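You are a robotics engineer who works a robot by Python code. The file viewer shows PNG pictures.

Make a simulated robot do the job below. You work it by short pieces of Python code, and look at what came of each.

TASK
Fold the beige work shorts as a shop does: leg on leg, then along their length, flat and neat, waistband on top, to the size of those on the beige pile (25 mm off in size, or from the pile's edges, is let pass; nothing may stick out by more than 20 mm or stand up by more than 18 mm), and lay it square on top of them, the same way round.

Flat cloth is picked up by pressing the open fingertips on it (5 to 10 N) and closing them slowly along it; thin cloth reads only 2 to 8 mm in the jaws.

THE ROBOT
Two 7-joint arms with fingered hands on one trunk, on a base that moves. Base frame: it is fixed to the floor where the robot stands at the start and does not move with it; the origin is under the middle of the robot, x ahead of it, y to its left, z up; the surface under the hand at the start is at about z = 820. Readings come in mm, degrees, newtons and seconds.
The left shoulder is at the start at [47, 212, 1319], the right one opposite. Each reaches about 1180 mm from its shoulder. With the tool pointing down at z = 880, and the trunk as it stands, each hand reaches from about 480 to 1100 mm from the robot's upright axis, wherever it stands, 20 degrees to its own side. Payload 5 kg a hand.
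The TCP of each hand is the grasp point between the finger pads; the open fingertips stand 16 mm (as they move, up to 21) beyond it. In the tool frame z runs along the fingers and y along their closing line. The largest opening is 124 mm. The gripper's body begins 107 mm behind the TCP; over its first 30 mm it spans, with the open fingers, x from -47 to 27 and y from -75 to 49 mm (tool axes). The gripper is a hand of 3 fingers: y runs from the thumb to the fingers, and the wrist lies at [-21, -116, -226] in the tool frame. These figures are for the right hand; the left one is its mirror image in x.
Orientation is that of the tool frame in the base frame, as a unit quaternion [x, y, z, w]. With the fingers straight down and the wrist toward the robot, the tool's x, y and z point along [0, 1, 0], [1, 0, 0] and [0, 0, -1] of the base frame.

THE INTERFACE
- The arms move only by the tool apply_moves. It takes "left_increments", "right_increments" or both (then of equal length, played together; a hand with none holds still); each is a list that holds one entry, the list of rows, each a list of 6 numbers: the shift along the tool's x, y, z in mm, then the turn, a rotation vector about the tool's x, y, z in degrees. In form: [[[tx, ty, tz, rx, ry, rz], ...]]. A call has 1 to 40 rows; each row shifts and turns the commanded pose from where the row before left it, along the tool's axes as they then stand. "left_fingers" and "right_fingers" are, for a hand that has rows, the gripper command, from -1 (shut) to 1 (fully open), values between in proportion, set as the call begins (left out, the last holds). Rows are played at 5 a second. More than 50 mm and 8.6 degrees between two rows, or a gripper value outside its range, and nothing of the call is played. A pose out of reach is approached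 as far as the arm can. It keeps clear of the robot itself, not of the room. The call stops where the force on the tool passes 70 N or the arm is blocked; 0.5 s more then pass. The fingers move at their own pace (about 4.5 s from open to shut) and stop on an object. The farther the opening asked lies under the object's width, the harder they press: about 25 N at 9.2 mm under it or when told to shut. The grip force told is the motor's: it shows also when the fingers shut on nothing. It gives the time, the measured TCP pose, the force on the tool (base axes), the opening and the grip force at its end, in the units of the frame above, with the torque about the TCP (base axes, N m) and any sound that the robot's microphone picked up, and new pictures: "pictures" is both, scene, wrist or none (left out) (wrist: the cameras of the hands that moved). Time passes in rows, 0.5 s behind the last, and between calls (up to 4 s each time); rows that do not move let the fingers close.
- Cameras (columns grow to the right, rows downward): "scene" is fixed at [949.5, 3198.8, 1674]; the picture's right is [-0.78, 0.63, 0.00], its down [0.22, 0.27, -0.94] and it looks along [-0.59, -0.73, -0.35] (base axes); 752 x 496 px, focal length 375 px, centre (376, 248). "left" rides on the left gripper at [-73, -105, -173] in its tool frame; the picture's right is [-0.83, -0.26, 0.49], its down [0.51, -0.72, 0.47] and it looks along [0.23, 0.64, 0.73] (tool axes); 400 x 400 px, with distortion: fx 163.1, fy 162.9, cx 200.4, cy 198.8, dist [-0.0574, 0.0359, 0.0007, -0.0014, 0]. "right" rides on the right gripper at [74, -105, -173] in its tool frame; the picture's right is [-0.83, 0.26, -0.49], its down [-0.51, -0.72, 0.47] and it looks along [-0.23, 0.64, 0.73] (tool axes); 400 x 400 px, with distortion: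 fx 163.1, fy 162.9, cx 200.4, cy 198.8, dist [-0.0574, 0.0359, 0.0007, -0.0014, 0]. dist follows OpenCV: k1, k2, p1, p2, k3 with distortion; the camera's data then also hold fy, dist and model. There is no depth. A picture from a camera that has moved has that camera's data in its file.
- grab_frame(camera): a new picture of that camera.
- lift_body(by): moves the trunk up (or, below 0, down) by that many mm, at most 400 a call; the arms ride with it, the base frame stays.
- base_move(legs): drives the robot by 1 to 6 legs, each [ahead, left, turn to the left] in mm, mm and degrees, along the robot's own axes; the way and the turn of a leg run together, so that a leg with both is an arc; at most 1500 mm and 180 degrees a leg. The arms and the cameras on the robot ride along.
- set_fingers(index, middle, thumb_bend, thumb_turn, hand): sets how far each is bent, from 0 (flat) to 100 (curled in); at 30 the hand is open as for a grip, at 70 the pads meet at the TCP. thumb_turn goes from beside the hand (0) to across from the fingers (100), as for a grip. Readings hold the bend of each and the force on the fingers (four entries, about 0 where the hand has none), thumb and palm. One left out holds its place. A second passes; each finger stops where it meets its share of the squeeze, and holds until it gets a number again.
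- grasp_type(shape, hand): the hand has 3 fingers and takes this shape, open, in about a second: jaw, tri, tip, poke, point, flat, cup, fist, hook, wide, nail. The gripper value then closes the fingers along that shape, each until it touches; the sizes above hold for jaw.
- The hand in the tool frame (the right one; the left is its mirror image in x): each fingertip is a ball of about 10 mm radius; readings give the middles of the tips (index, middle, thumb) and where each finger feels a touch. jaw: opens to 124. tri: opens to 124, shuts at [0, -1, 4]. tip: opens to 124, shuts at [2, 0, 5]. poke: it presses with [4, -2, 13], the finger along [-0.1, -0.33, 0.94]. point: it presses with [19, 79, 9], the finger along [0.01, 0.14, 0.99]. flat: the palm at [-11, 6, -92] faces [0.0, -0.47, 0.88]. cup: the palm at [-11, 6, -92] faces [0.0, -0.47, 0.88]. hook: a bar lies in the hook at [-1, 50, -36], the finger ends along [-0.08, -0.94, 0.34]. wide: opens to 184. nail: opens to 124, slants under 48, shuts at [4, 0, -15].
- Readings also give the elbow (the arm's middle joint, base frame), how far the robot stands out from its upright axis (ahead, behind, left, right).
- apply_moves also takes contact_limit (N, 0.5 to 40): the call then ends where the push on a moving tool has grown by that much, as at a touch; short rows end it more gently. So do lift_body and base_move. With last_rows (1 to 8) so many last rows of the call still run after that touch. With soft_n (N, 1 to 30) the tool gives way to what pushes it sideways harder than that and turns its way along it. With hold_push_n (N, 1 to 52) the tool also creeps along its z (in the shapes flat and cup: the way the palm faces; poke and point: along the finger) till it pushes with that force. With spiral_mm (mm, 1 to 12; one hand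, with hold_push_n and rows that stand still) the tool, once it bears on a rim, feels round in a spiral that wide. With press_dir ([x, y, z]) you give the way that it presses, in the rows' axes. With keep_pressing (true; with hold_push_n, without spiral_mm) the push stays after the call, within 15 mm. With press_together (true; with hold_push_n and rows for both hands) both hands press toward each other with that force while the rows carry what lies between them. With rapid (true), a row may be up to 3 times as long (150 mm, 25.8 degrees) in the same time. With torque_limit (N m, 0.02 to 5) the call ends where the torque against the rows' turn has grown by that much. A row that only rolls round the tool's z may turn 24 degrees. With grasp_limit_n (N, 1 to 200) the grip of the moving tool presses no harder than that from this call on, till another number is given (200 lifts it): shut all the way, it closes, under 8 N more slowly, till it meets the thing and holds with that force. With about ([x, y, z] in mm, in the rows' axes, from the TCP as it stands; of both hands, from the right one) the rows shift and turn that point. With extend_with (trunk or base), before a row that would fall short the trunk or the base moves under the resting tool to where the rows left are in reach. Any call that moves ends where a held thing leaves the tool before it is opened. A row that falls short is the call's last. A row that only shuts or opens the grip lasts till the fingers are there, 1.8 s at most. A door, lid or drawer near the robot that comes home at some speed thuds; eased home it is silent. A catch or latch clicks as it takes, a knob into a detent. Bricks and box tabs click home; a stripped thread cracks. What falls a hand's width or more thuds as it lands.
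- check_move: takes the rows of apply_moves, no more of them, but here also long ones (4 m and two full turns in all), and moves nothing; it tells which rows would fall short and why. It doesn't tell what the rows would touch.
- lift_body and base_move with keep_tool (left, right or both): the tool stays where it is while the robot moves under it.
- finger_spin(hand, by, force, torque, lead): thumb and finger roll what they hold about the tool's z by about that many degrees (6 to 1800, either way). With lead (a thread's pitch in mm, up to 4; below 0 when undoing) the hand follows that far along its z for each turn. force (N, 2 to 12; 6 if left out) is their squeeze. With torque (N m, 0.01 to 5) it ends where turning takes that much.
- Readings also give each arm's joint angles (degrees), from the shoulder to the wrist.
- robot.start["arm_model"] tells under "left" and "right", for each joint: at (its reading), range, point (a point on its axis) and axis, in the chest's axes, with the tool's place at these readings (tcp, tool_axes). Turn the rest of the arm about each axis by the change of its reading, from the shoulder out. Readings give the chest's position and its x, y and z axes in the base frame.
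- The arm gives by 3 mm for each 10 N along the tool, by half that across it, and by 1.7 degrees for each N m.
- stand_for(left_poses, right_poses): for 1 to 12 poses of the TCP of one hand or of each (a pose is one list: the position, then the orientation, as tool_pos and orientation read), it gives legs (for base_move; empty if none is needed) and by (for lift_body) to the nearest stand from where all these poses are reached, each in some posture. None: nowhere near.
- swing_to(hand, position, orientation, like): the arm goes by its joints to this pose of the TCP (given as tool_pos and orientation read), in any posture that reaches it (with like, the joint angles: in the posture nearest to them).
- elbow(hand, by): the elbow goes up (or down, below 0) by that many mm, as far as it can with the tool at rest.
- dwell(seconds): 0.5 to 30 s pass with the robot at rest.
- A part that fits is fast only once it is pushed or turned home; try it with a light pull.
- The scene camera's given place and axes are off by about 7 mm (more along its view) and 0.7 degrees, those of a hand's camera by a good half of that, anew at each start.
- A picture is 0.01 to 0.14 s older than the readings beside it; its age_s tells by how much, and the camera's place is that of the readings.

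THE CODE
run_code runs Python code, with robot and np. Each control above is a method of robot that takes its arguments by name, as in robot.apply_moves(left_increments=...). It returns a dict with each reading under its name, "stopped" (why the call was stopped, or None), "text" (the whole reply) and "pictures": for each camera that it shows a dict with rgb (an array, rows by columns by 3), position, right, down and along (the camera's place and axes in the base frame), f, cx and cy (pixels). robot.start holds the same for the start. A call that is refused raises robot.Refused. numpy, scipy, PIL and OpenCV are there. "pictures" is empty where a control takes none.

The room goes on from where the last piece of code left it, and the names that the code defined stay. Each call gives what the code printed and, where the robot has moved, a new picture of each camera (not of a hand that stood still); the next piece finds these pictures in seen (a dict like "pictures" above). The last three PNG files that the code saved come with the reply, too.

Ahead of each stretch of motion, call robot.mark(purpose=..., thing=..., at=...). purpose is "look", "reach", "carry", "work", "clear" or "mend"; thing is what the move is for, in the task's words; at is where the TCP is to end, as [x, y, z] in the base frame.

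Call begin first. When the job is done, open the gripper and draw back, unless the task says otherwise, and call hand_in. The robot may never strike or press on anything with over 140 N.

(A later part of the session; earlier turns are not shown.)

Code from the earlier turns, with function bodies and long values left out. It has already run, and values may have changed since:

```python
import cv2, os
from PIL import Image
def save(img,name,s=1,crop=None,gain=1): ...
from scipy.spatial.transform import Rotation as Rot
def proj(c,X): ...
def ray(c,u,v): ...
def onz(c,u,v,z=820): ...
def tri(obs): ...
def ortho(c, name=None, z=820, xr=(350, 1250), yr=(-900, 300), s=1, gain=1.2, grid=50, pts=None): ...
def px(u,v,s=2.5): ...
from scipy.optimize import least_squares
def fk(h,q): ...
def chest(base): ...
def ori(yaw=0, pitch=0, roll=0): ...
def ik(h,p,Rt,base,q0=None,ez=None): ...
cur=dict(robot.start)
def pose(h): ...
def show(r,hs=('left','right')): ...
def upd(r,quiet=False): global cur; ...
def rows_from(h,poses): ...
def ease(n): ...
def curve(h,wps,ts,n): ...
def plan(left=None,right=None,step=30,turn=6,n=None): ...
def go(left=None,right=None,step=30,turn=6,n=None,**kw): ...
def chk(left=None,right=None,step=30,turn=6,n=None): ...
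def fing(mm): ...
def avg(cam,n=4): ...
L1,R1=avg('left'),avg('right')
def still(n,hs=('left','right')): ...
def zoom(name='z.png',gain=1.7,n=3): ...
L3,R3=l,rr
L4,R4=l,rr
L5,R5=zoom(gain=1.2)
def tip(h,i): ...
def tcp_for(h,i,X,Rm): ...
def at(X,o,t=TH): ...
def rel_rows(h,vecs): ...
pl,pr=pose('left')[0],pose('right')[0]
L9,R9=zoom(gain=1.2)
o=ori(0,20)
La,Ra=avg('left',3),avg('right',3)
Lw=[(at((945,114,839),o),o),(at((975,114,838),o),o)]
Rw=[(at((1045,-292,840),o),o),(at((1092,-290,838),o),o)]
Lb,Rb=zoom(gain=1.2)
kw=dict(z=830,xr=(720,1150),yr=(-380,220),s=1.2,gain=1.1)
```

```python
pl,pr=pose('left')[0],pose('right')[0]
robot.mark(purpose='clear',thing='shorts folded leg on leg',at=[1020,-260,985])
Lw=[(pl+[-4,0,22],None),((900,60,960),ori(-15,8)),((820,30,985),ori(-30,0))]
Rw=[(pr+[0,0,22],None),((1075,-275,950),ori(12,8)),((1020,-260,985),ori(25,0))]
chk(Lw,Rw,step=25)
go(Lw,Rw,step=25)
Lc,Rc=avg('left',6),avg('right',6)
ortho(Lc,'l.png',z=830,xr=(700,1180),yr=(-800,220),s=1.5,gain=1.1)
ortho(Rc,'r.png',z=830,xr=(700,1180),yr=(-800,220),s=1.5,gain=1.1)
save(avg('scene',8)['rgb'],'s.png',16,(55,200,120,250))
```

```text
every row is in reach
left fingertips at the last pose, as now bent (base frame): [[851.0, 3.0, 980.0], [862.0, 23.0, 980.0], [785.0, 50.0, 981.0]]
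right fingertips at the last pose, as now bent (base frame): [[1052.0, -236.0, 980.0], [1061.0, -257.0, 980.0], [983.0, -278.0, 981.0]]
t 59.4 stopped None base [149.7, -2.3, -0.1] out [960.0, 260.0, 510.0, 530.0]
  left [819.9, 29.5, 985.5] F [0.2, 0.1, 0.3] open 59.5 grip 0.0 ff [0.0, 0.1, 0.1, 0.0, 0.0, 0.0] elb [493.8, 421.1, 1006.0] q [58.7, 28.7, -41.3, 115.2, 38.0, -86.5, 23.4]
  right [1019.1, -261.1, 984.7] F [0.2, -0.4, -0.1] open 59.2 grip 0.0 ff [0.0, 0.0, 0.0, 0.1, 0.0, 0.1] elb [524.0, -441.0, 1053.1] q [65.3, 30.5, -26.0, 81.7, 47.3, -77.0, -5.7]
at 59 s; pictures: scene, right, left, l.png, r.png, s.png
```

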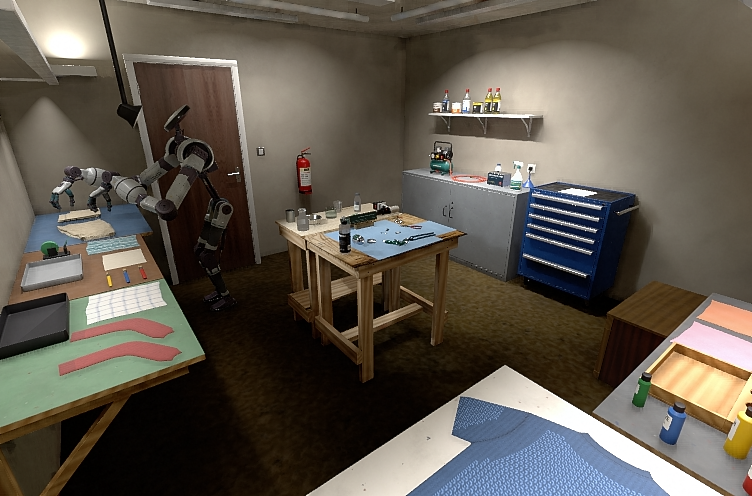

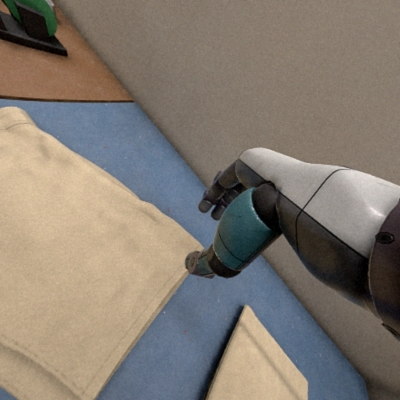

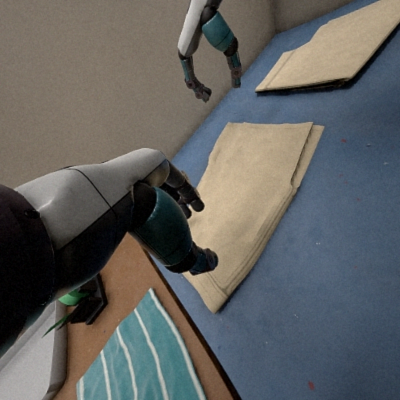

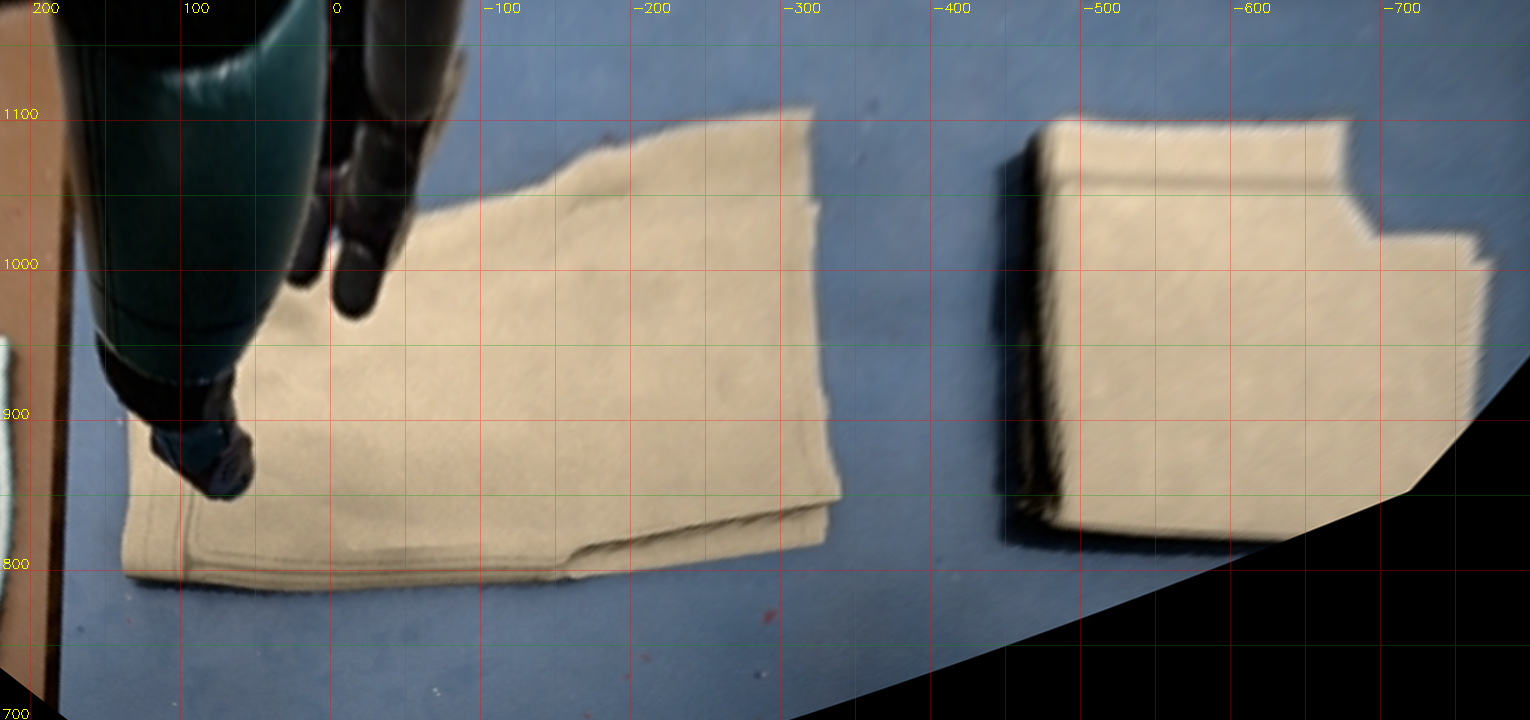

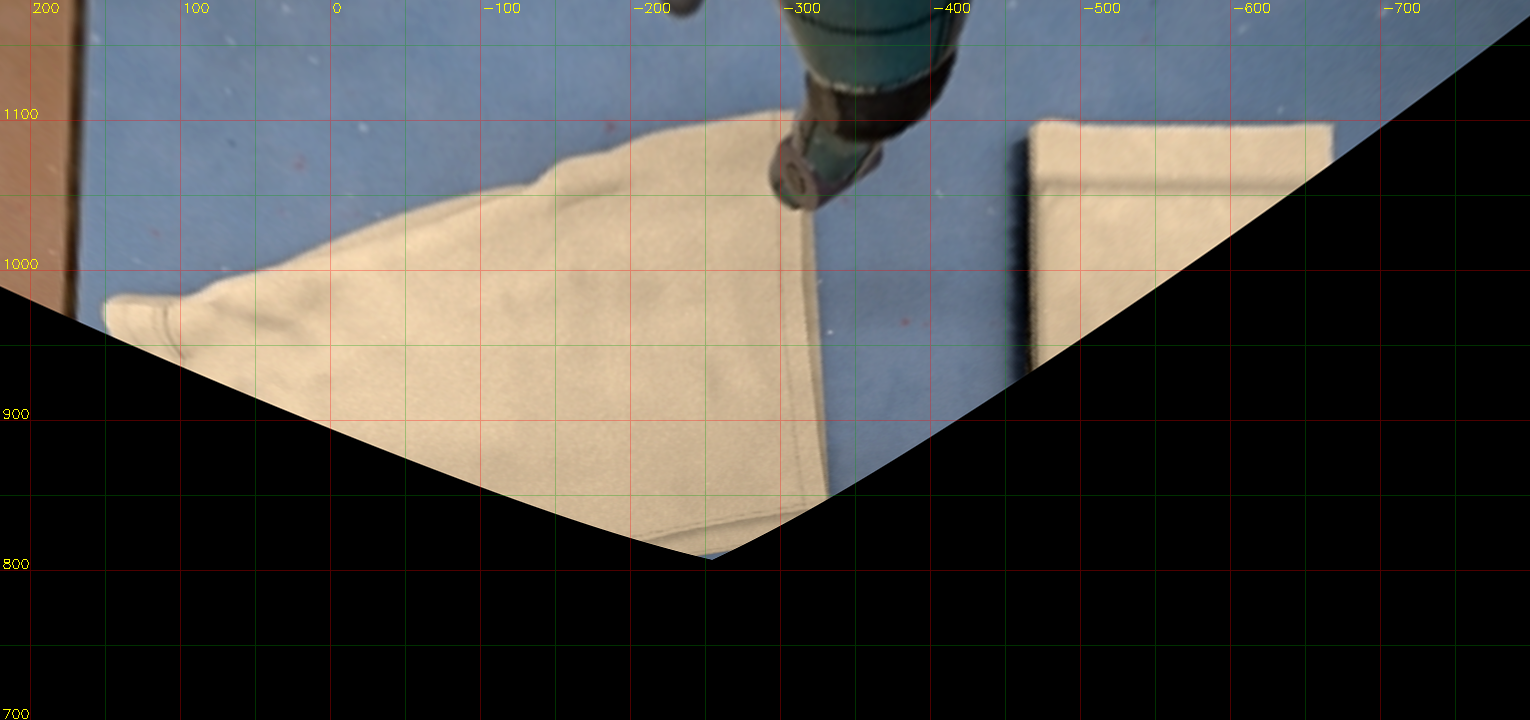

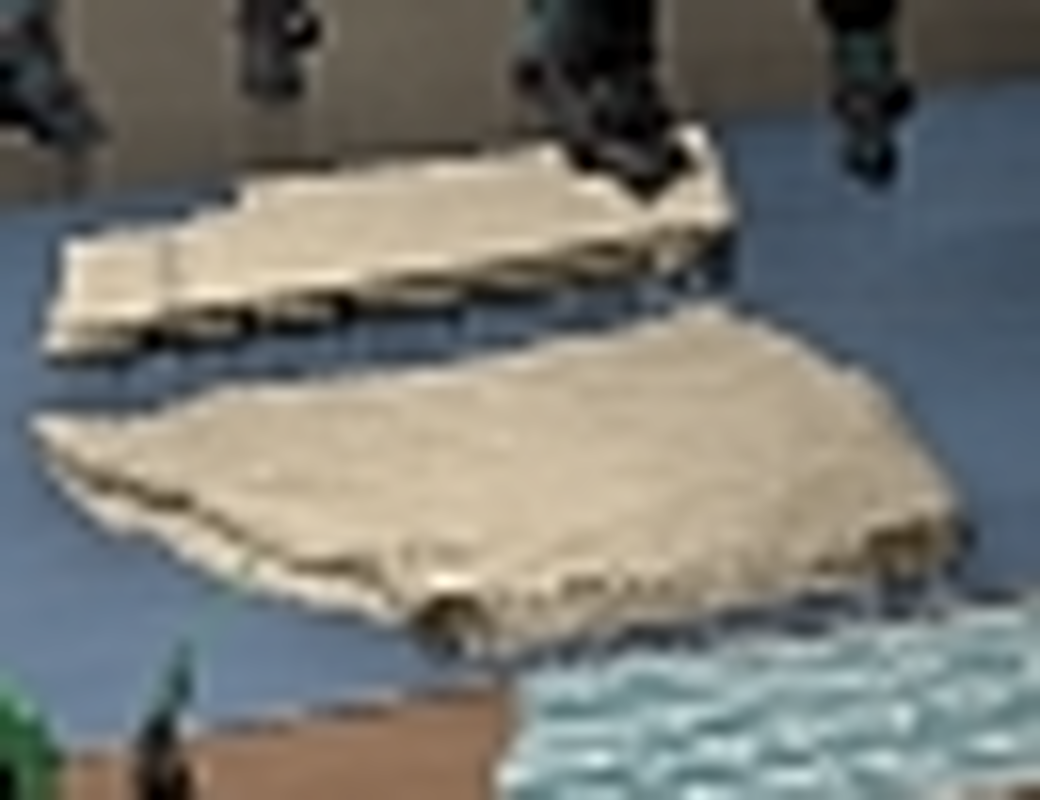

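```python
from scipy import ndimage as ndi
views=[('left',v) for v in (L1,L3,L4,L5,L9,La,Lb,Lc)]+[('right',v) for v in (R1,R3,R4,R5,R9,Ra,Rb,Rc)]
def blobs(c):
    im=c['rgb'].astype(np.float32)
    med=cv2.medianBlur(c['rgb'],9).astype(np.float32)
    blue=(med[...,2]>med[...,0]*1.25)&(med[...,2]>med[...,1]*1.1)&(med[...,2]>60)
    blue=ndi.binary_erosion(blue,iterations=4)
    d=cv2.GaussianBlur(im[...,0]-med[...,0],(0,0),0.8)
    sd=1.48*np.median(np.abs(d[blue]))
    mx=(d==ndi.maximum_filter(d,7))&blue&(d>max(5.5*sd,5))
    out=[]
    for v,u in zip(*np.nonzero(mx)):
        if not(3<u<396 and 3<v<396): continue
        w=np.clip(d[v-2:v+3,u-2:u+3]-0.3*d[v,u],0,None); yy,xx=np.mgrid[-2:3,-2:3]
        out.append((u+(w*xx).sum()/w.sum(),v+(w*yy).sum()/w.sum()))
    return out
ZT=819.5
obs=[]
for i,(h,c) in enumerate(views):
    b=blobs(c)
    for u,v in b: obs.append((i,u,v))
    print(i,h,len(b),end='; ')
CAL={'left':np.zeros(6),'right':np.zeros(6)}
def cal(c,h,p=None):
    p=CAL[h] if p is None else p
    M=np.array([c['right'],c['down'],c['along']]).T
    M2=M@Rot.from_rotvec(np.radians(p[3:])).as_matrix()
    d=dict(c); d['position']=c['position']+M@p[:3]; d['right'],d['down'],d['along']=M2.T; return d
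from scipy.cluster.hierarchy import fcluster,linkage
for it,thr in enumerate((10,8,6,6)):
    cv=[cal(c,h) for h,c in views]
    G=np.array([onz(cv[i],u,v,ZT)[:2] for i,u,v in obs])
    lab=fcluster(linkage(G,'average'),thr,'distance')
    tr=[]
    for k in set(lab):
        idx=np.nonzero(lab==k)[0]; vs=[obs[j][0] for j in idx]
        idx=[j for j in idx if vs.count(obs[j][0])==1]
        if len(idx)>=3: tr.append(idx)
    vi=np.array([obs[j][0] for t in tr for j in t]); ti=np.array([k for k,t in enumerate(tr) for j in t]); uv=np.array([obs[j][1:] for t in tr for j in t])
    def f(x):
        pc={'left':x[:6],'right':x[6:12]}; X=np.c_[x[12:].reshape(-1,2),np.full(len(tr),ZT)]
        e=np.zeros_like(uv)
        for i,(h,c) in enumerate(views):
            m=vi==i
            if m.any(): e[m]=proj(cal(c,h,pc[h]),X[ti[m]])-uv[m]
        return np.r_[e.ravel()/0.6,x[:12]/np.tile([3,3,3,.4,.4,.4],2)]
    x0=np.r_[CAL['left'],CAL['right'],np.array([G[t].mean(0) for t in tr]).ravel()]
    s=least_squares(f,x0,loss='soft_l1')
    CAL['left'],CAL['right']=s.x[:6],s.x[6:12]
    print('\n',len(tr),len(uv),'rms px',np.sqrt(np.mean(f(x0)[:-12]**2))*.6,np.sqrt(np.mean(s.fun[:-12]**2))*.6,CAL['left'].round(2),CAL['right'].round(2))
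SPK=s.x[12:].reshape(-1,2)
```

```text
0 left 3; 1 left 12; 2 left 11; 3 left 7; 4 left 10; 5 left 2; 6 left 8; 7 left 9; 8 right 7; 9 right 18; 10 right 10; 11 right 10; 12 right 20; 13 right 6; 14 right 10; 15 right 14; 
 16 90 rms px 0.9892623068178309 0.4892711630731052 [-2.09  3.51 -6.69 -0.07 -0.03 -0.07] [-2.43  4.74 -3.96  0.1   0.49  0.5 ]

 19 99 rms px 0.5424445672642569 0.48216282525442 [-2.33  3.73 -6.74  0.01  0.1  -0.09] [-1.92  5.28 -3.56  0.09  0.43  0.58]

 19 99 rms px 0.5346782753710302 0.4821630889968476 [-2.33  3.73 -6.74  0.01  0.1  -0.09] [-1.92  5.28 -3.56  0.09  0.43  0.58]

 19 99 rms px 0.5346784805004807 0.482163028301428 [-2.33  3.73 -6.74  0.01  0.1  -0.09] [-1.92  5.28 -3.56  0.09  0.43  0.58]
at 59 s; pictures: none, as the robot has not moved
```

```python
def tile(items,name,half=22,s=8,gain=1.1,cols=4):
    ims=[]
    for c,X in items:
        u,v=proj(c,X); u0,v0=int(round(u))-half,int(round(v))-half
        pad=cv2.copyMakeBorder(c['rgb'],100,100,100,100,cv2.BORDER_CONSTANT)
        a=pad[v0+100:v0+100+2*half,u0+100:u0+100+2*half]
        a=cv2.resize(np.clip(a*float(gain),0,255).astype(np.uint8),None,fx=s,fy=s,interpolation=cv2.INTER_CUBIC)
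        cv2.drawMarker(a,(int((u-u0+.5)*s),int((v-v0+.5)*s)),(255,0,0),cv2.MARKER_CROSS,10,1)
        cv2.putText(a,f'{u0},{v0}',(3,14),0,.5,(255,255,0),1); ims.append(a)
    while len(ims)%cols: ims.append(np.zeros_like(ims[0]))
    Image.fromarray(np.vstack([np.hstack(ims[i:i+cols]) for i in range(0,len(ims),cols)])).save(name)
cLc,cRc,cR3,cR4,cR9,cRb,cR5=cal(Lc,'left'),*[cal(c,'right') for c in (Rc,R3,R4,R9,Rb,R5)]
for z,nm in ((838,'a.png'),(848,'b.png')):
    kw=dict(z=z,xr=(790,1130),yr=(-800,-420),s=1.3,gain=1.05)
    Image.fromarray(np.vstack([np.hstack([ortho(c,**kw) for c in (cLc,cRc,cR3)]),np.hstack([ortho(c,**kw) for c in (cR4,cR9,cRb)])])).save(nm)
for c in (cLc,cRc,cR3,cR4,cR9,cRb): print(c['position'].round())
```

```text
[ 688.   23. 1163.]
[ 886. -242. 1157.]
[ 679. -227. 1194.]
[ 958. -218. 1058.]
[ 972. -119. 1061.]
[ 965. -217.  980.]
at 59 s; pictures: a.png, b.png
```

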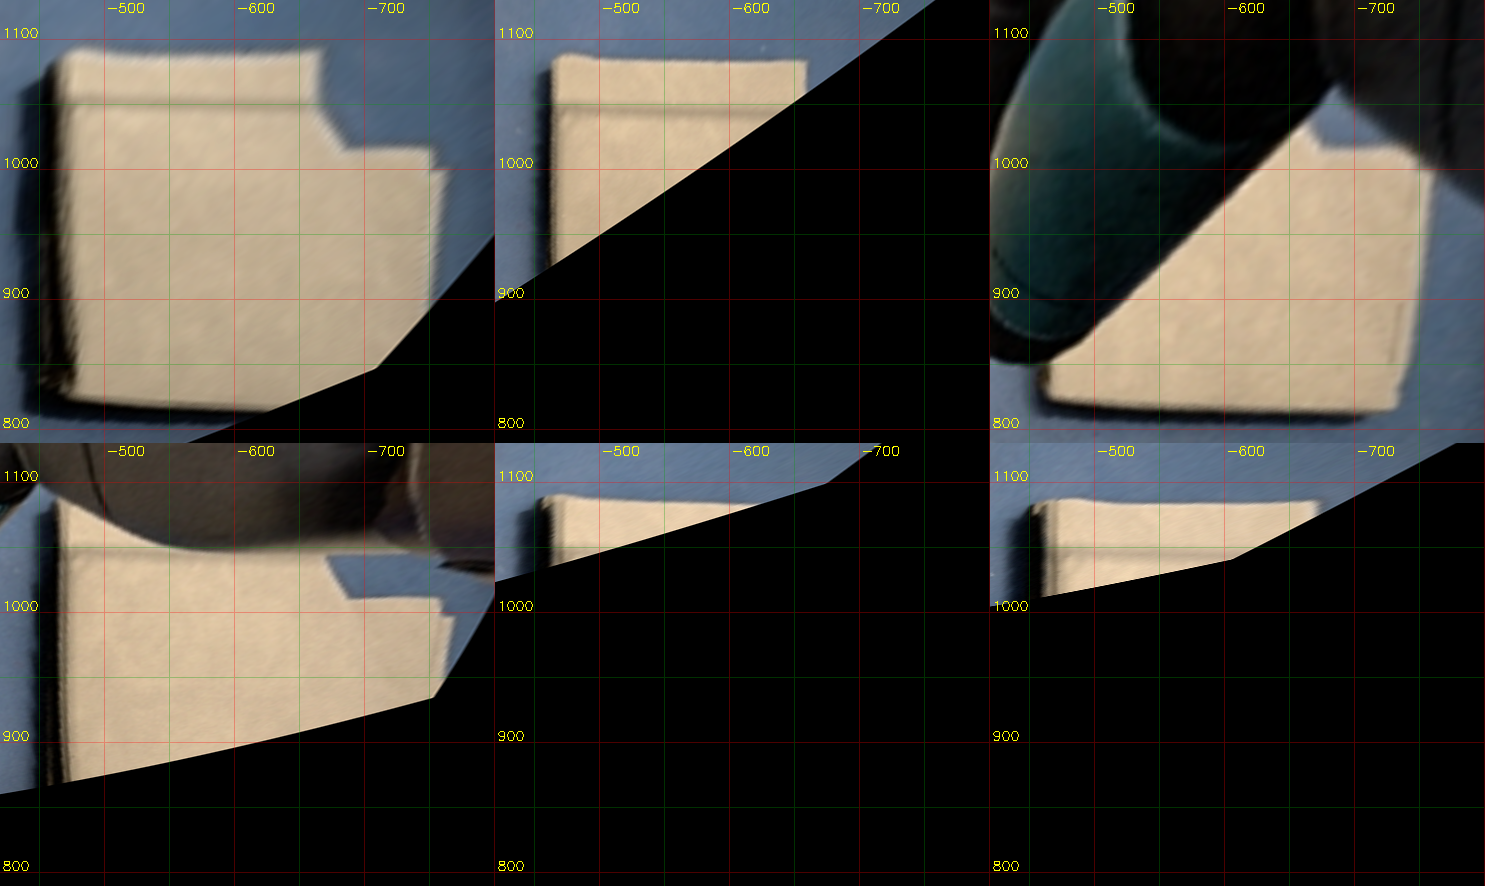

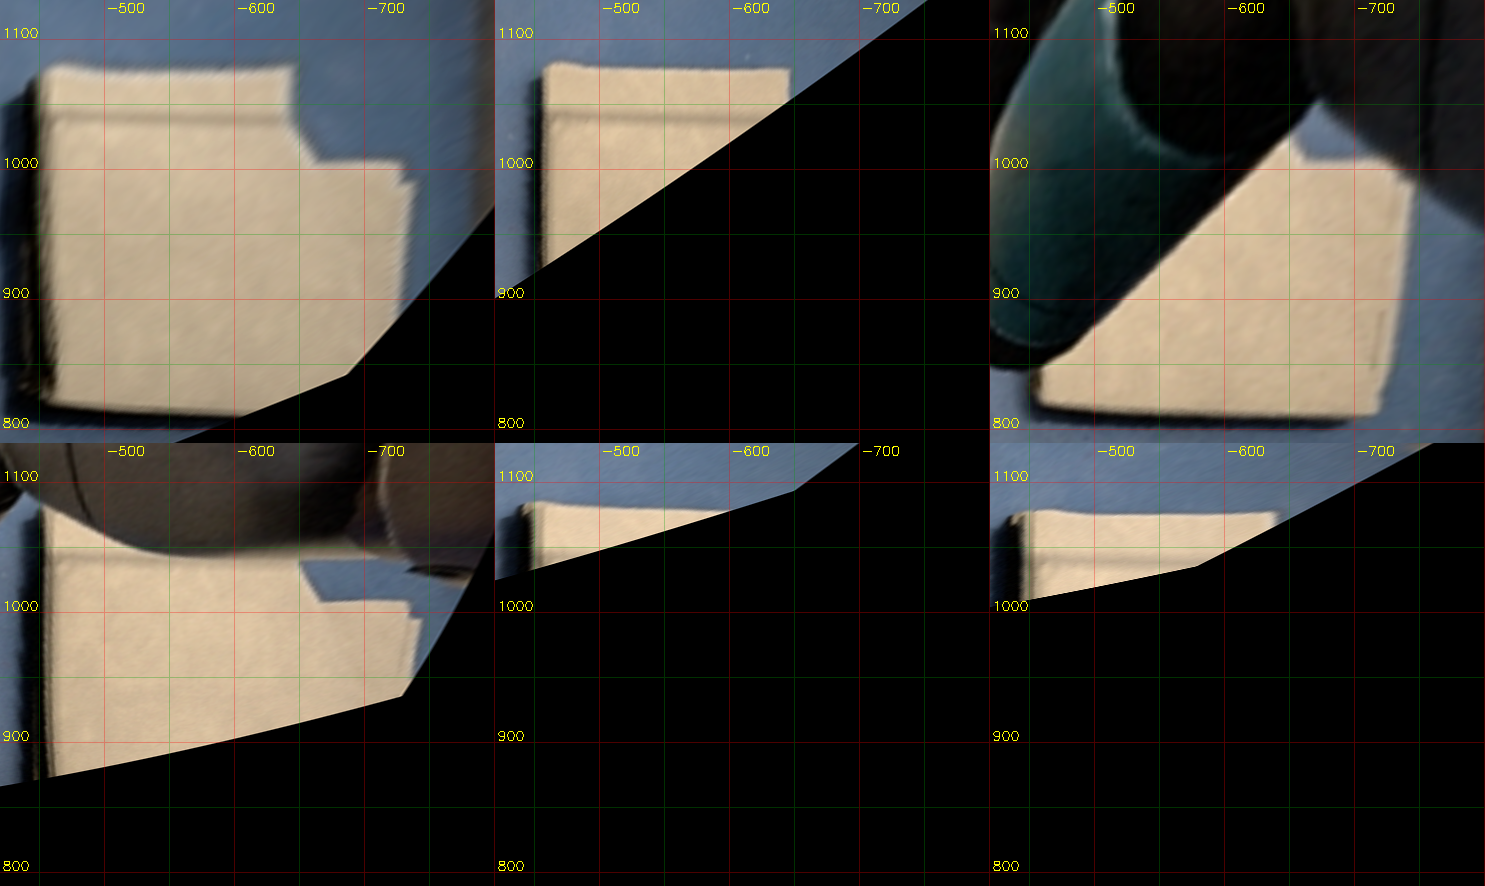

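```python
kw=dict(z=830,xr=(750,1150),yr=(-370,190),s=1.6,gain=1.1)
Image.fromarray(np.vstack([ortho(cLc,**kw),ortho(cRc,**kw)])).save('a.png')
def seqL(tilt):
    return [((825,-130,836),ori(-90)),((830,-130,1000),ori(-90)),((850,-160,1130),ori(-100,-10)),((920,-330,1130),ori(-140,-tilt*.7)),((1070,-490,1125),ori(-180,-tilt)),((950,-490,1000),ori(-180,-tilt)),((835,-490,875),ori(-180,-tilt))]
def seqR(tilt):
    return [((1025,-130,836),ori(90)),((1030,-130,1000),ori(90)),((1045,-195,1130),ori(80,5)),((1050,-483,1130),ori(40,10)),((1070,-690,1125),ori(0,15)),((950,-690,1000),ori(0,20)),((835,-690,875),ori(0,tilt))]
for base in [(250,-100,-20),(280,-150,-30),(290,-50,-40),(280,-200,-20)]:
    print(base)
    for h,sq in (('left',seqL(30)),('right',seqR(30))):
        q=cur[h+'_joint angles']
        for p,o in sq:
            res=ik(h,p,o,base,q0=q); q=res[0]; print('  ',h[0],p,*res)
```

```text
(250, -100, -20)
   l (825, -130, 836) [ 38.  48. -34. 115.  69. -67. -31.] 0.0 [ 613.  359. 1014.] [ 846.  -14. 1062.]
   l (830, -130, 1000) [ 50.  51. -29. 123.  78. -79. -20.] 0.0 [ 668.  355. 1063.] [ 851.  -14. 1226.]
   l (850, -160, 1130) [  73.   42.  -36.  116.   86. -100.  -19.] 0.0 [ 768.  258. 1123.] [ 884.  -90. 1372.]
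   l (920, -330, 1130) [  89.   18.  -52.   86.   82. -110.  -58.] 0.0 [ 826.   47. 1185.] [ 955. -329. 1382.]
   l (1070, -490, 1125) [ 107.  -10.  -65.   25.   72. -103. -126.] 0.0 [ 766. -183. 1322.] [1057. -511. 1378.]
   l (950, -490, 1000) [  91.    1.  -67.   62.   71. -102. -104.] 0.0 [ 791.  -98. 1189.] [ 937. -511. 1253.]
   l (835, -490, 875) [ 80.   3. -73.  75.  65. -97. -93.] 0.0 [ 762.  -73. 1098.] [ 822. -511. 1128.]
   r (1025, -130, 836) [ 71.  -9. -41.  49.  62. -85. -73.] 0.0 [ 617. -357. 1051.] [1046. -246. 1062.]
   r (1030, -130, 1000) [ 78.  -8. -38.  59.  65. -95. -62.] 0.0 [ 645. -371. 1101.] [1051. -246. 1226.]
   r (1045, -195, 1130) [ 83.  -4. -31.  63.  68. -98. -52.] 0.0 [ 657. -415. 1143.] [1042. -332. 1345.]
   r (1050, -483, 1130) [ 76.  14. -17.  74.  58. -89. -34.] 0.0 [ 574. -552. 1096.] [ 946. -598. 1332.]
   r (1070, -690, 1125) [ 74.  20. -11.  72.  37. -74. -13.] 0.0 [ 536. -595. 1088.] [ 900. -711. 1313.]
   r (950, -690, 1000) [ 50.  24.  -2.  93.  41. -67. -15.] 0.0 [ 394. -587.  963.] [ 764. -711. 1172.]
   r (835, -690, 875) [ 26.  23.   8. 101.  53. -49. -30.] 0.0 [ 237. -529.  889.] [ 622. -711. 1012.]
(280, -150, -30)
   l (825, -130, 836) [ 33.  78. -44. 124.  77. -39. -24.] 0.0 [ 705.  382. 1201.] [ 846.  -14. 1062.]
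   l (830, -130, 1000) [ 42.  87. -35. 133.  91. -48. -20.] 0.0 [ 704.  399. 1285.] [ 851.  -14. 1226.]
   l (850, -160, 1130) [ 69.  70. -36. 128.  98. -84. -18.] 0.0 [ 784.  315. 1224.] [ 884.  -90. 1372.]
   l (920, -330, 1130) [  88.   39.  -53.  103.   92. -106.  -50.] 0.0 [ 887.   69. 1199.] [ 955. -329. 1382.]
   l (1070, -490, 1125) [ 101.   18.  -66.   63.   81. -107. -107.] 0.0 [ 887. -117. 1272.] [1057. -511. 1378.]
   l (950, -490, 1000) [  90.   22.  -69.   84.   78. -101.  -92.] 0.0 [ 877.  -78. 1181.] [ 937. -511. 1253.]
   l (835, -490, 875) [ 80.  21. -75.  94.  70. -94. -82.] 0.0 [ 848.  -70. 1104.] [ 822. -511. 1128.]
   r (1025, -130, 836) [ 70. -21. -47.  45.  60. -83. -73.] 0.0 [ 619. -364. 1061.] [1046. -246. 1062.]
   r (1030, -130, 1000) [ 77. -21. -44.  55.  63. -93. -62.] 0.0 [ 646. -382. 1110.] [1051. -246. 1226.]
   r (1045, -195, 1130) [ 83. -17. -35.  61.  66. -97. -51.] 0.0 [ 657. -428. 1148.] [1042. -332. 1345.]
   r (1050, -483, 1130) [ 76.   1. -22.  76.  55. -90. -32.] 0.0 [ 579. -565. 1086.] [ 946. -598. 1332.]
   r (1070, -690, 1125) [ 74.   8. -15.  76.  33. -76. -11.] 0.0 [ 541. -609. 1074.] [ 900. -711. 1313.]
   r (950, -690, 1000) [ 51.  14. -10.  96.  36. -70. -14.] 0.0 [ 402. -594.  946.] [ 764. -711. 1172.]
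   r (835, -690, 875) [ 28.  18.  -2. 104.  47. -51. -28.] 0.0 [ 239. -537.  875.] [ 622. -711. 1012.]
(290, -50, -40)
   l (825, -130, 836) [ 36.  79. -50. 127.  62. -35.  -2.] 0.0 [ 804.  401. 1211.] [ 846.  -14. 1062.]
   l (830, -130, 1000) [ 46.  88. -41. 136.  80. -45.  -3.] 0.0 [ 801.  420. 1295.] [ 851.  -14. 1226.]
   l (850, -160, 1130) [ 70.  72. -39. 129.  94. -81.  -8.] 0.0 [ 863.  332. 1237.] [ 884.  -90. 1372.]
   l (920, -330, 1130) [  89.   42.  -54.  100.   90. -103.  -45.] 0.0 [ 929.   78. 1208.] [ 955. -329. 1382.]
   l (1070, -490, 1125) [ 102.   20.  -67.   57.   80. -106. -105.] 0.0 [ 900. -108. 1282.] [1057. -511. 1378.]
   l (950, -490, 1000) [  91.   23.  -69.   77.   78. -100.  -90.] 0.0 [ 897.  -74. 1192.] [ 937. -511. 1253.]
   l (835, -490, 875) [ 81.  22. -73.  86.  71. -92. -79.] 0.0 [ 869.  -71. 1116.] [ 822. -511. 1128.]
   r (1025, -130, 836) [ 80. -21. -71.  37.  87. -77. -80.] 0.0 [ 616. -335. 1120.] [1046. -246. 1062.]
   r (1030, -130, 1000) [ 89. -18. -66.  49.  90. -85. -68.] 0.0 [ 630. -375. 1181.] [1051. -246. 1226.]
   r (1045, -195, 1130) [ 95. -13. -59.  52.  94. -86. -59.] 0.0 [ 625. -425. 1231.] [1042. -332. 1345.]
   r (1050, -483, 1130) [ 92.   8. -53.  59.  86. -72. -40.] 0.0 [ 523. -568. 1205.] [ 946. -598. 1332.]
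   r (1070, -690, 1125) [ 93.  14. -52.  54.  66. -55. -12.] 0.0 [ 482. -606. 1208.] [ 900. -711. 1313.]
   r (950, -690, 1000) [ 74.  30. -50.  79.  62. -46.  -7.] 0.0 [ 333. -642. 1096.] [ 764. -711. 1172.]
   r (835, -690, 875) [ 56.  42. -48.  89.  70. -24. -18.] 0.0 [ 187. -628. 1034.] [ 622. -711. 1012.]
(280, -200, -20)
   l (825, -130, 836) [ 23.  58. -22. 121.  76. -63. -38.] 0.0 [ 581.  341. 1058.] [ 846.  -14. 1062.]
   l (830, -130, 1000) [ 34.  64. -16. 129.  87. -73. -27.] 0.0 [ 627.  351. 1116.] [ 851.  -14. 1226.]
   l (850, -160, 1130) [ 64.  53. -26. 124.  93. -99. -22.] 0.0 [ 744.  255. 1132.] [ 884.  -90. 1372.]
   l (920, -330, 1130) [  84.   29.  -48.  101.   87. -113.  -54.] 0.0 [ 846.   39. 1161.] [ 955. -329. 1382.]
   l (1070, -490, 1125) [ 100.    9.  -63.   61.   76. -110. -111.] 0.0 [ 857. -135. 1258.] [1057. -511. 1378.]
   l (950, -490, 1000) [  87.   14.  -66.   83.   73. -105.  -97.] 0.0 [ 842.  -90. 1157.] [ 937. -511. 1253.]
   l (835, -490, 875) [ 76.  15. -72.  94.  66. -99. -87.] 0.0 [ 805.  -72. 1073.] [ 822. -511. 1128.]
   r (1025, -130, 836) [ 68. -13. -46.  54.  60. -82. -65.] 0.0 [ 639. -418. 1035.] [1046. -246. 1062.]
   r (1030, -130, 1000) [ 75. -13. -43.  63.  63. -92. -55.] 0.0 [ 672. -428. 1088.] [1051. -246. 1226.]
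   r (1045, -195, 1130) [ 81.  -9. -35.  70.  66. -96. -43.] 0.0 [ 686. -472. 1123.] [1042. -332. 1345.]
   r (1050, -483, 1130) [ 71.  10. -20.  87.  54. -91. -24.] 0.0 [ 599. -617. 1057.] [ 946. -598. 1332.]
   r (1070, -690, 1125) [ 67.  16. -12.  88.  31. -80.  -4.] 0.0 [ 554. -661. 1040.] [ 900. -711. 1313.]
   r (950, -690, 1000) [ 43.  21.  -4. 106.  33. -71.  -6.] 0.0 [ 401. -646.  926.] [ 764. -711. 1172.]
   r (835, -690, 875) [ 18.  22.   4. 114.  42. -47. -18.] 0.0 [ 217. -595.  875.] [ 622. -711. 1012.]
at 59 s; pictures: a.png
```

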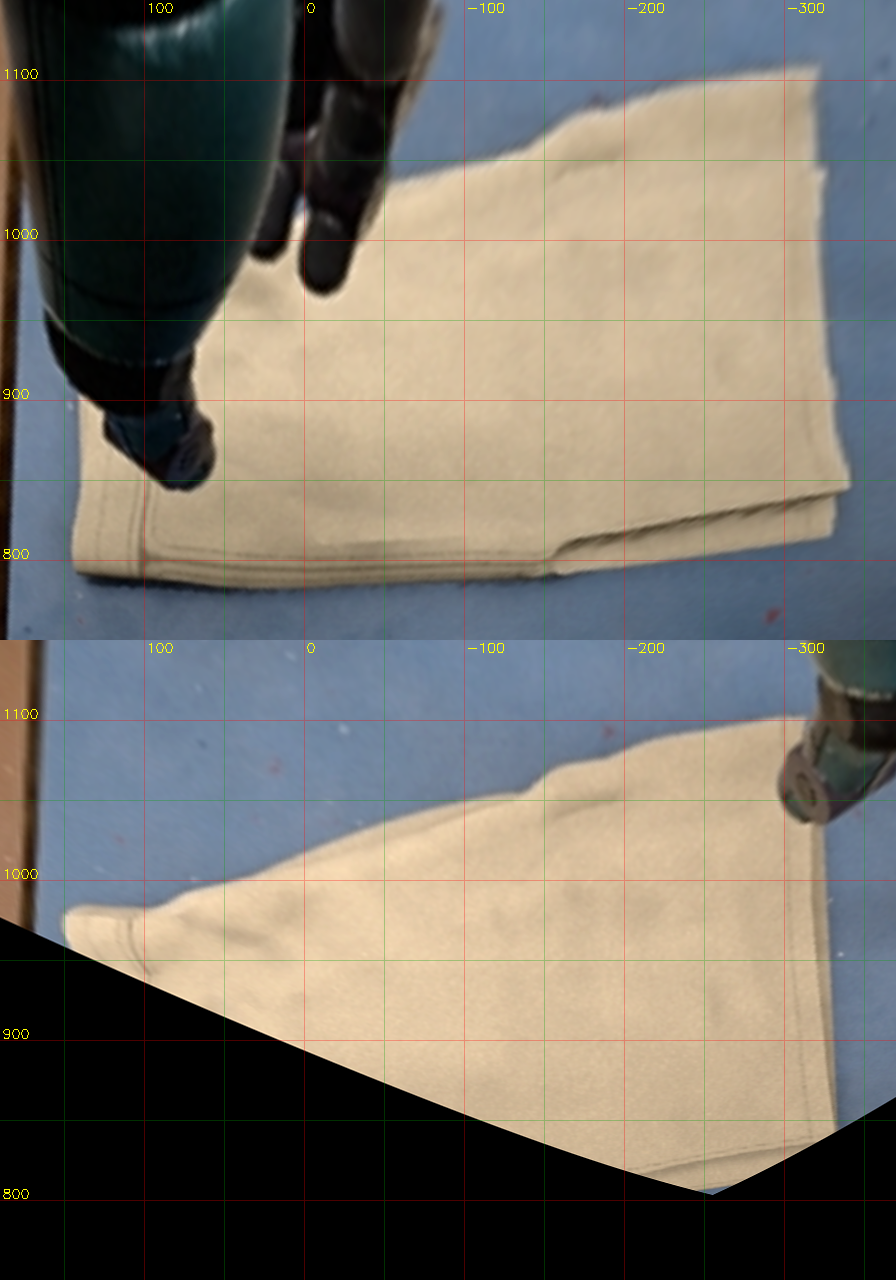

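```python
Lw=[((832,-130,885),ori(-90))]; Rw=[((1015,-126,885),ori(90))]
chk(Lw,Rw,turn=5)
robot.mark(purpose='reach',thing='cross-fold line of the shorts',at=[1015,-126,885])
go(Lw,Rw,turn=5,left_fingers=fing(72),right_fingers=fing(72))
Ld,Rd=cal(avg('left',4),'left'),cal(avg('right',4),'right')
kw=dict(z=830,xr=(730,1150),yr=(-400,200),s=1.5,gain=1.1,pts=[tip(h,i) for h in ('left','right') for i in range(3)])
Image.fromarray(np.vstack([ortho(Ld,**kw),ortho(Rd,**kw)])).save('a.png')
save(Rd['rgb'],'r.png',2.5,gain=1.1)
```

```text
every row is in reach
left fingertips at the last pose, as now bent (base frame): [[824.0, -170.0, 879.0], [847.0, -170.0, 879.0], [832.0, -89.0, 880.0]]
right fingertips at the last pose, as now bent (base frame): [[1008.0, -85.0, 880.0], [1031.0, -86.0, 880.0], [1016.0, -166.0, 882.0]]
t 62.5 stopped None base [149.8, -2.3, -0.1] out [940.0, 260.0, 400.0, 410.0]
  left [832.1, -129.5, 883.7] F [0.0, -0.1, 0.1] open 70.4 grip 0.1 ff [0.1, 0.0, 0.0, 0.0, 0.0, 0.0] elb [560.1, 305.0, 1020.0] q [66.7, 14.6, -52.9, 85.2, 69.1, -76.0, -38.9]
  right [1015.6, -125.0, 885.3] F [-0.2, -0.1, 0.3] open 70.4 grip 0.0 ff [0.1, 0.0, 0.0, 0.0, 0.0, 0.0] elb [603.1, -324.0, 1090.1] q [75.7, 16.0, -34.7, 49.1, 73.2, -87.2, -75.2]
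at 62 s; pictures: scene, right, left, a.png, r.png
```

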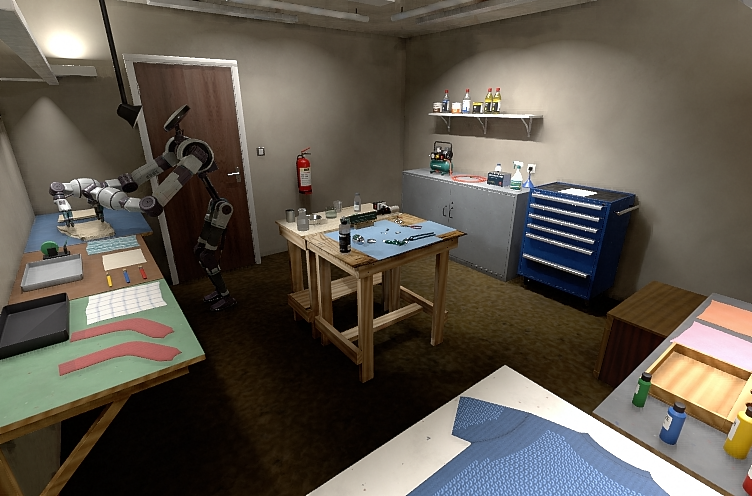

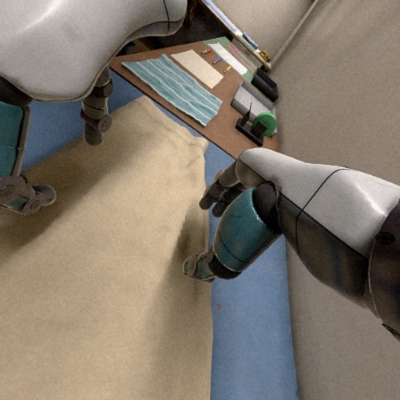

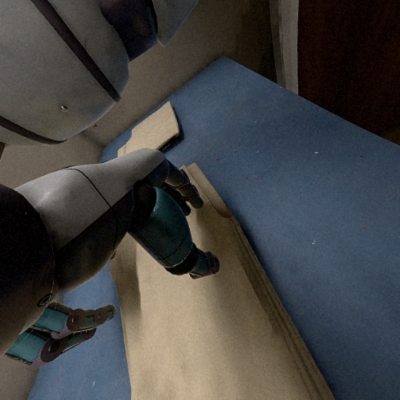

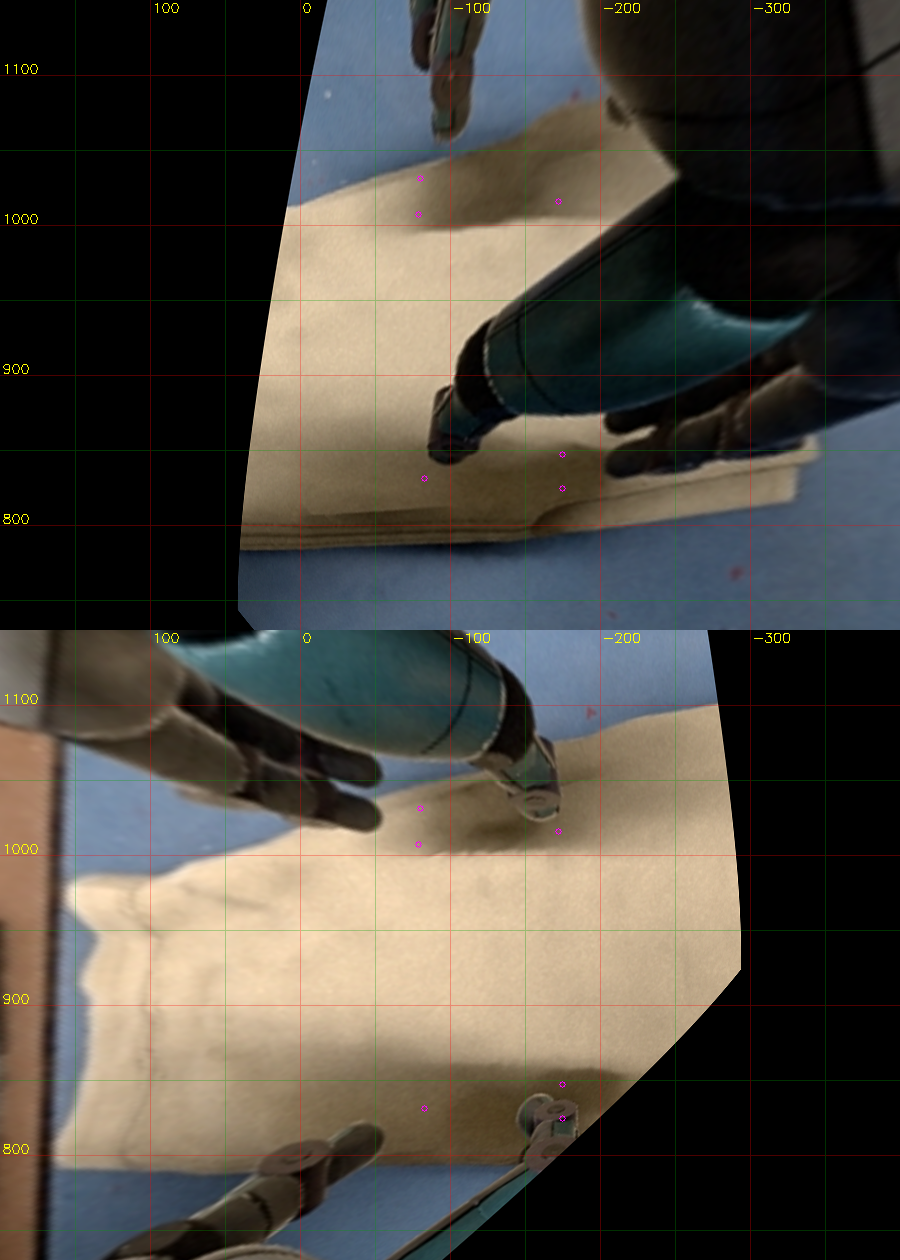

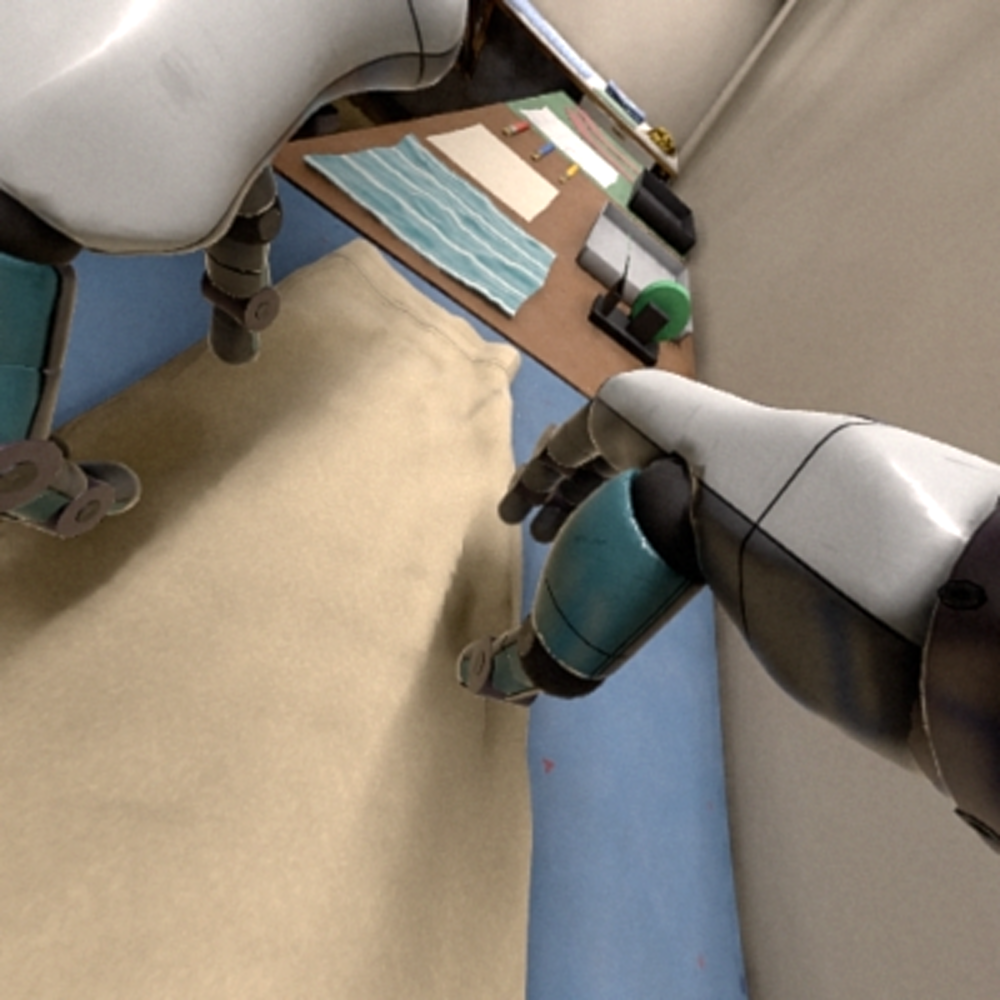

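```python
robot.mark(purpose='reach',thing='cross-fold line of the shorts',at=[1013,-126,838])
go([((833,-130,848),ori(-90))],[((1013,-126,848),ori(90))],step=12)
r=upd(robot.apply_moves(**still(8),hold_push_n=8))
print([tip(h,i).round(1) for h in ('left','right') for i in range(3)], r['left_moment'],r['right_moment'])
```

```text
t 63.7 stopped None base [149.8, -2.3, -0.1] out [930.0, 260.0, 400.0, 410.0]
  left [832.6, -130.2, 849.1] F [-0.1, 0.1, 0.3] open 70.4 grip 0.0 ff [0.0, 0.0, 0.0, 0.0, 0.1, 0.0] elb [551.0, 301.0, 1007.9] q [64.9, 14.2, -53.5, 82.9, 68.2, -73.8, -41.3]
  right [1013.0, -125.8, 847.4] F [0.1, -0.1, 0.2] open 70.4 grip 0.1 ff [0.1, 0.0, 0.0, 0.1, 0.0, 0.1] elb [598.0, -318.2, 1078.1] q [74.1, 15.3, -34.9, 46.9, 72.3, -84.8, -77.8]
t 65.8 stopped None base [149.7, -2.3, -0.1] out [930.0, 260.0, 400.0, 400.0]
  left [831.8, -130.9, 837.3] F [0.0, 0.5, 6.4] open 72.0 grip 0.0 ff [0.0, 0.0, 0.1, 0.0, 0.0, 0.0] elb [548.2, 299.9, 1004.0] q [64.2, 14.0, -53.6, 82.0, 68.1, -72.8, -42.4]
  right [1012.8, -126.1, 836.7] F [-1.0, -1.6, 8.2] open 71.7 grip 0.1 ff [0.1, 0.0, 0.0, 0.0, 0.0, 0.1] elb [596.8, -315.0, 1076.0] q [73.8, 14.9, -34.6, 45.3, 72.4, -83.9, -79.4]
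[array([ 822.7, -176.9,  833.7]), array([ 847.8, -175.8,  833.9]), array([830.9, -84.6, 833.3]), array([1004.2,  -80.6,  831.3]), array([1028.7,  -80.4,  832.5]), array([1012., -173.,  833.])] [-0.04, -0.01, 0.0] [0.24, -0.02, 0.02]
at 66 s; pictures: scene, right, left
```

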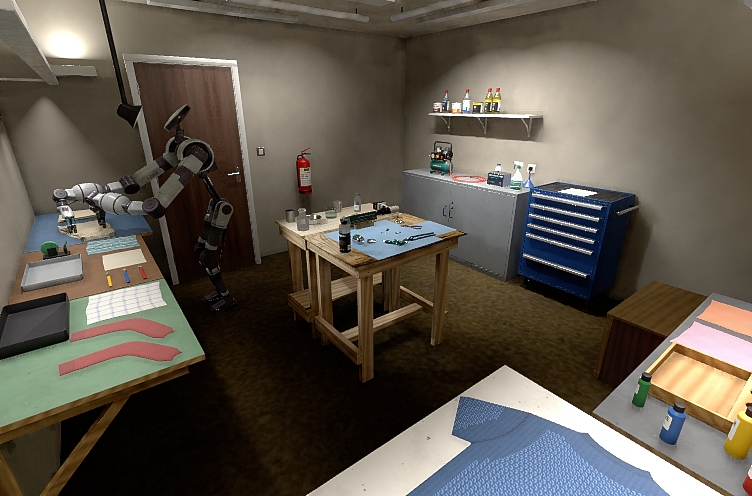

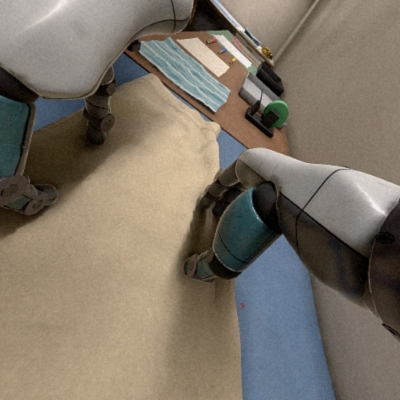

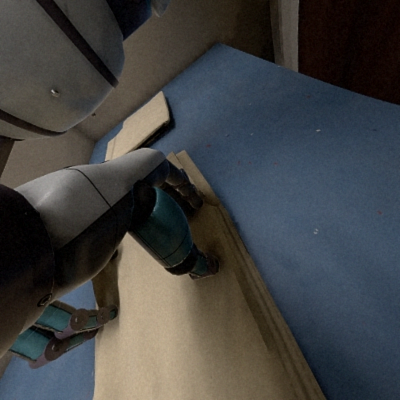

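```python
robot.mark(purpose='work',thing='pinch up the cross fold of the shorts',at=[1013,-126,837])
Z=[0.]*6
r=upd(robot.apply_moves(left_increments=[[Z]*3],right_increments=[[[0,0,0,-0.9,0,0],Z,Z]],hold_push_n=8))
print(r['left_moment'],r['right_moment'])
r=upd(robot.apply_moves(**still(16),hold_push_n=8,left_fingers=-1,right_fingers=-1))
print([tip(h,i).round(1) for h in ('left','right') for i in range(3)], r['left_moment'],r['right_moment'])
Le,Re=cal(avg('left',4),'left'),cal(avg('right',4),'right')
save(Le['rgb'],'l.png',2.5,gain=1.8);save(Re['rgb'],'r.png',2.5,gain=1.2)
save(avg('scene',8)['rgb'],'s.png',14,(50,195,125,250))
```

```text
t 66.9 stopped None base [149.7, -2.3, -0.1] out [930.0, 260.0, 400.0, 400.0]
  left [832.3, -130.9, 837.4] F [-0.5, 0.5, 8.5] open 72.0 grip 0.1 ff [0.0, 0.1, 0.0, 0.0, 0.0, 0.0] elb [548.1, 299.2, 1004.0] q [64.2, 14.0, -53.6, 81.9, 68.2, -72.8, -42.6]
  right [1013.0, -125.9, 836.8] F [-0.9, -0.4, 6.6] open 62.4 grip 1.6 ff [0.1, 0.0, 0.1, 0.1, 0.1, 0.0] elb [596.9, -315.1, 1074.9] q [73.7, 14.9, -34.3, 45.2, 72.8, -83.8, -79.7]
[-0.1, 0.0, -0.07] [-0.02, -0.04, -0.01]
t 73.4 stopped None base [149.7, -2.3, -0.1] out [930.0, 260.0, 400.0, 400.0]
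  left [832.8, -130.7, 838.4] F [0.9, -0.1, 8.4] open 0.0 grip 25.3 ff [0.0, 0.1, 0.1, 0.0, 0.0, 0.0] elb [549.0, 299.1, 1004.9] q [64.4, 14.0, -53.7, 81.9, 68.0, -72.9, -42.3]
  right [1012.6, -124.7, 836.6] F [-1.4, 0.9, 8.1] open 11.2 grip 24.8 ff [0.1, 0.0, 0.0, 0.1, 0.0, 0.1] elb [595.8, -315.0, 1075.1] q [73.7, 14.8, -34.1, 45.1, 72.9, -83.8, -79.8]
[array([ 825.3, -134.2,  833.4]), array([ 847.9, -135.8,  833.7]), array([ 833.7, -110.7,  834.2]), array([1006.2, -110.6,  832.5]), array([1028.5, -110.6,  832.9]), array([1010.6, -133.6,  835.8])] [0.04, -0.01, 0.02] [0.1, 0.0, 0.02]
at 74 s; pictures: scene, right, left, l.png, r.png, s.png
```

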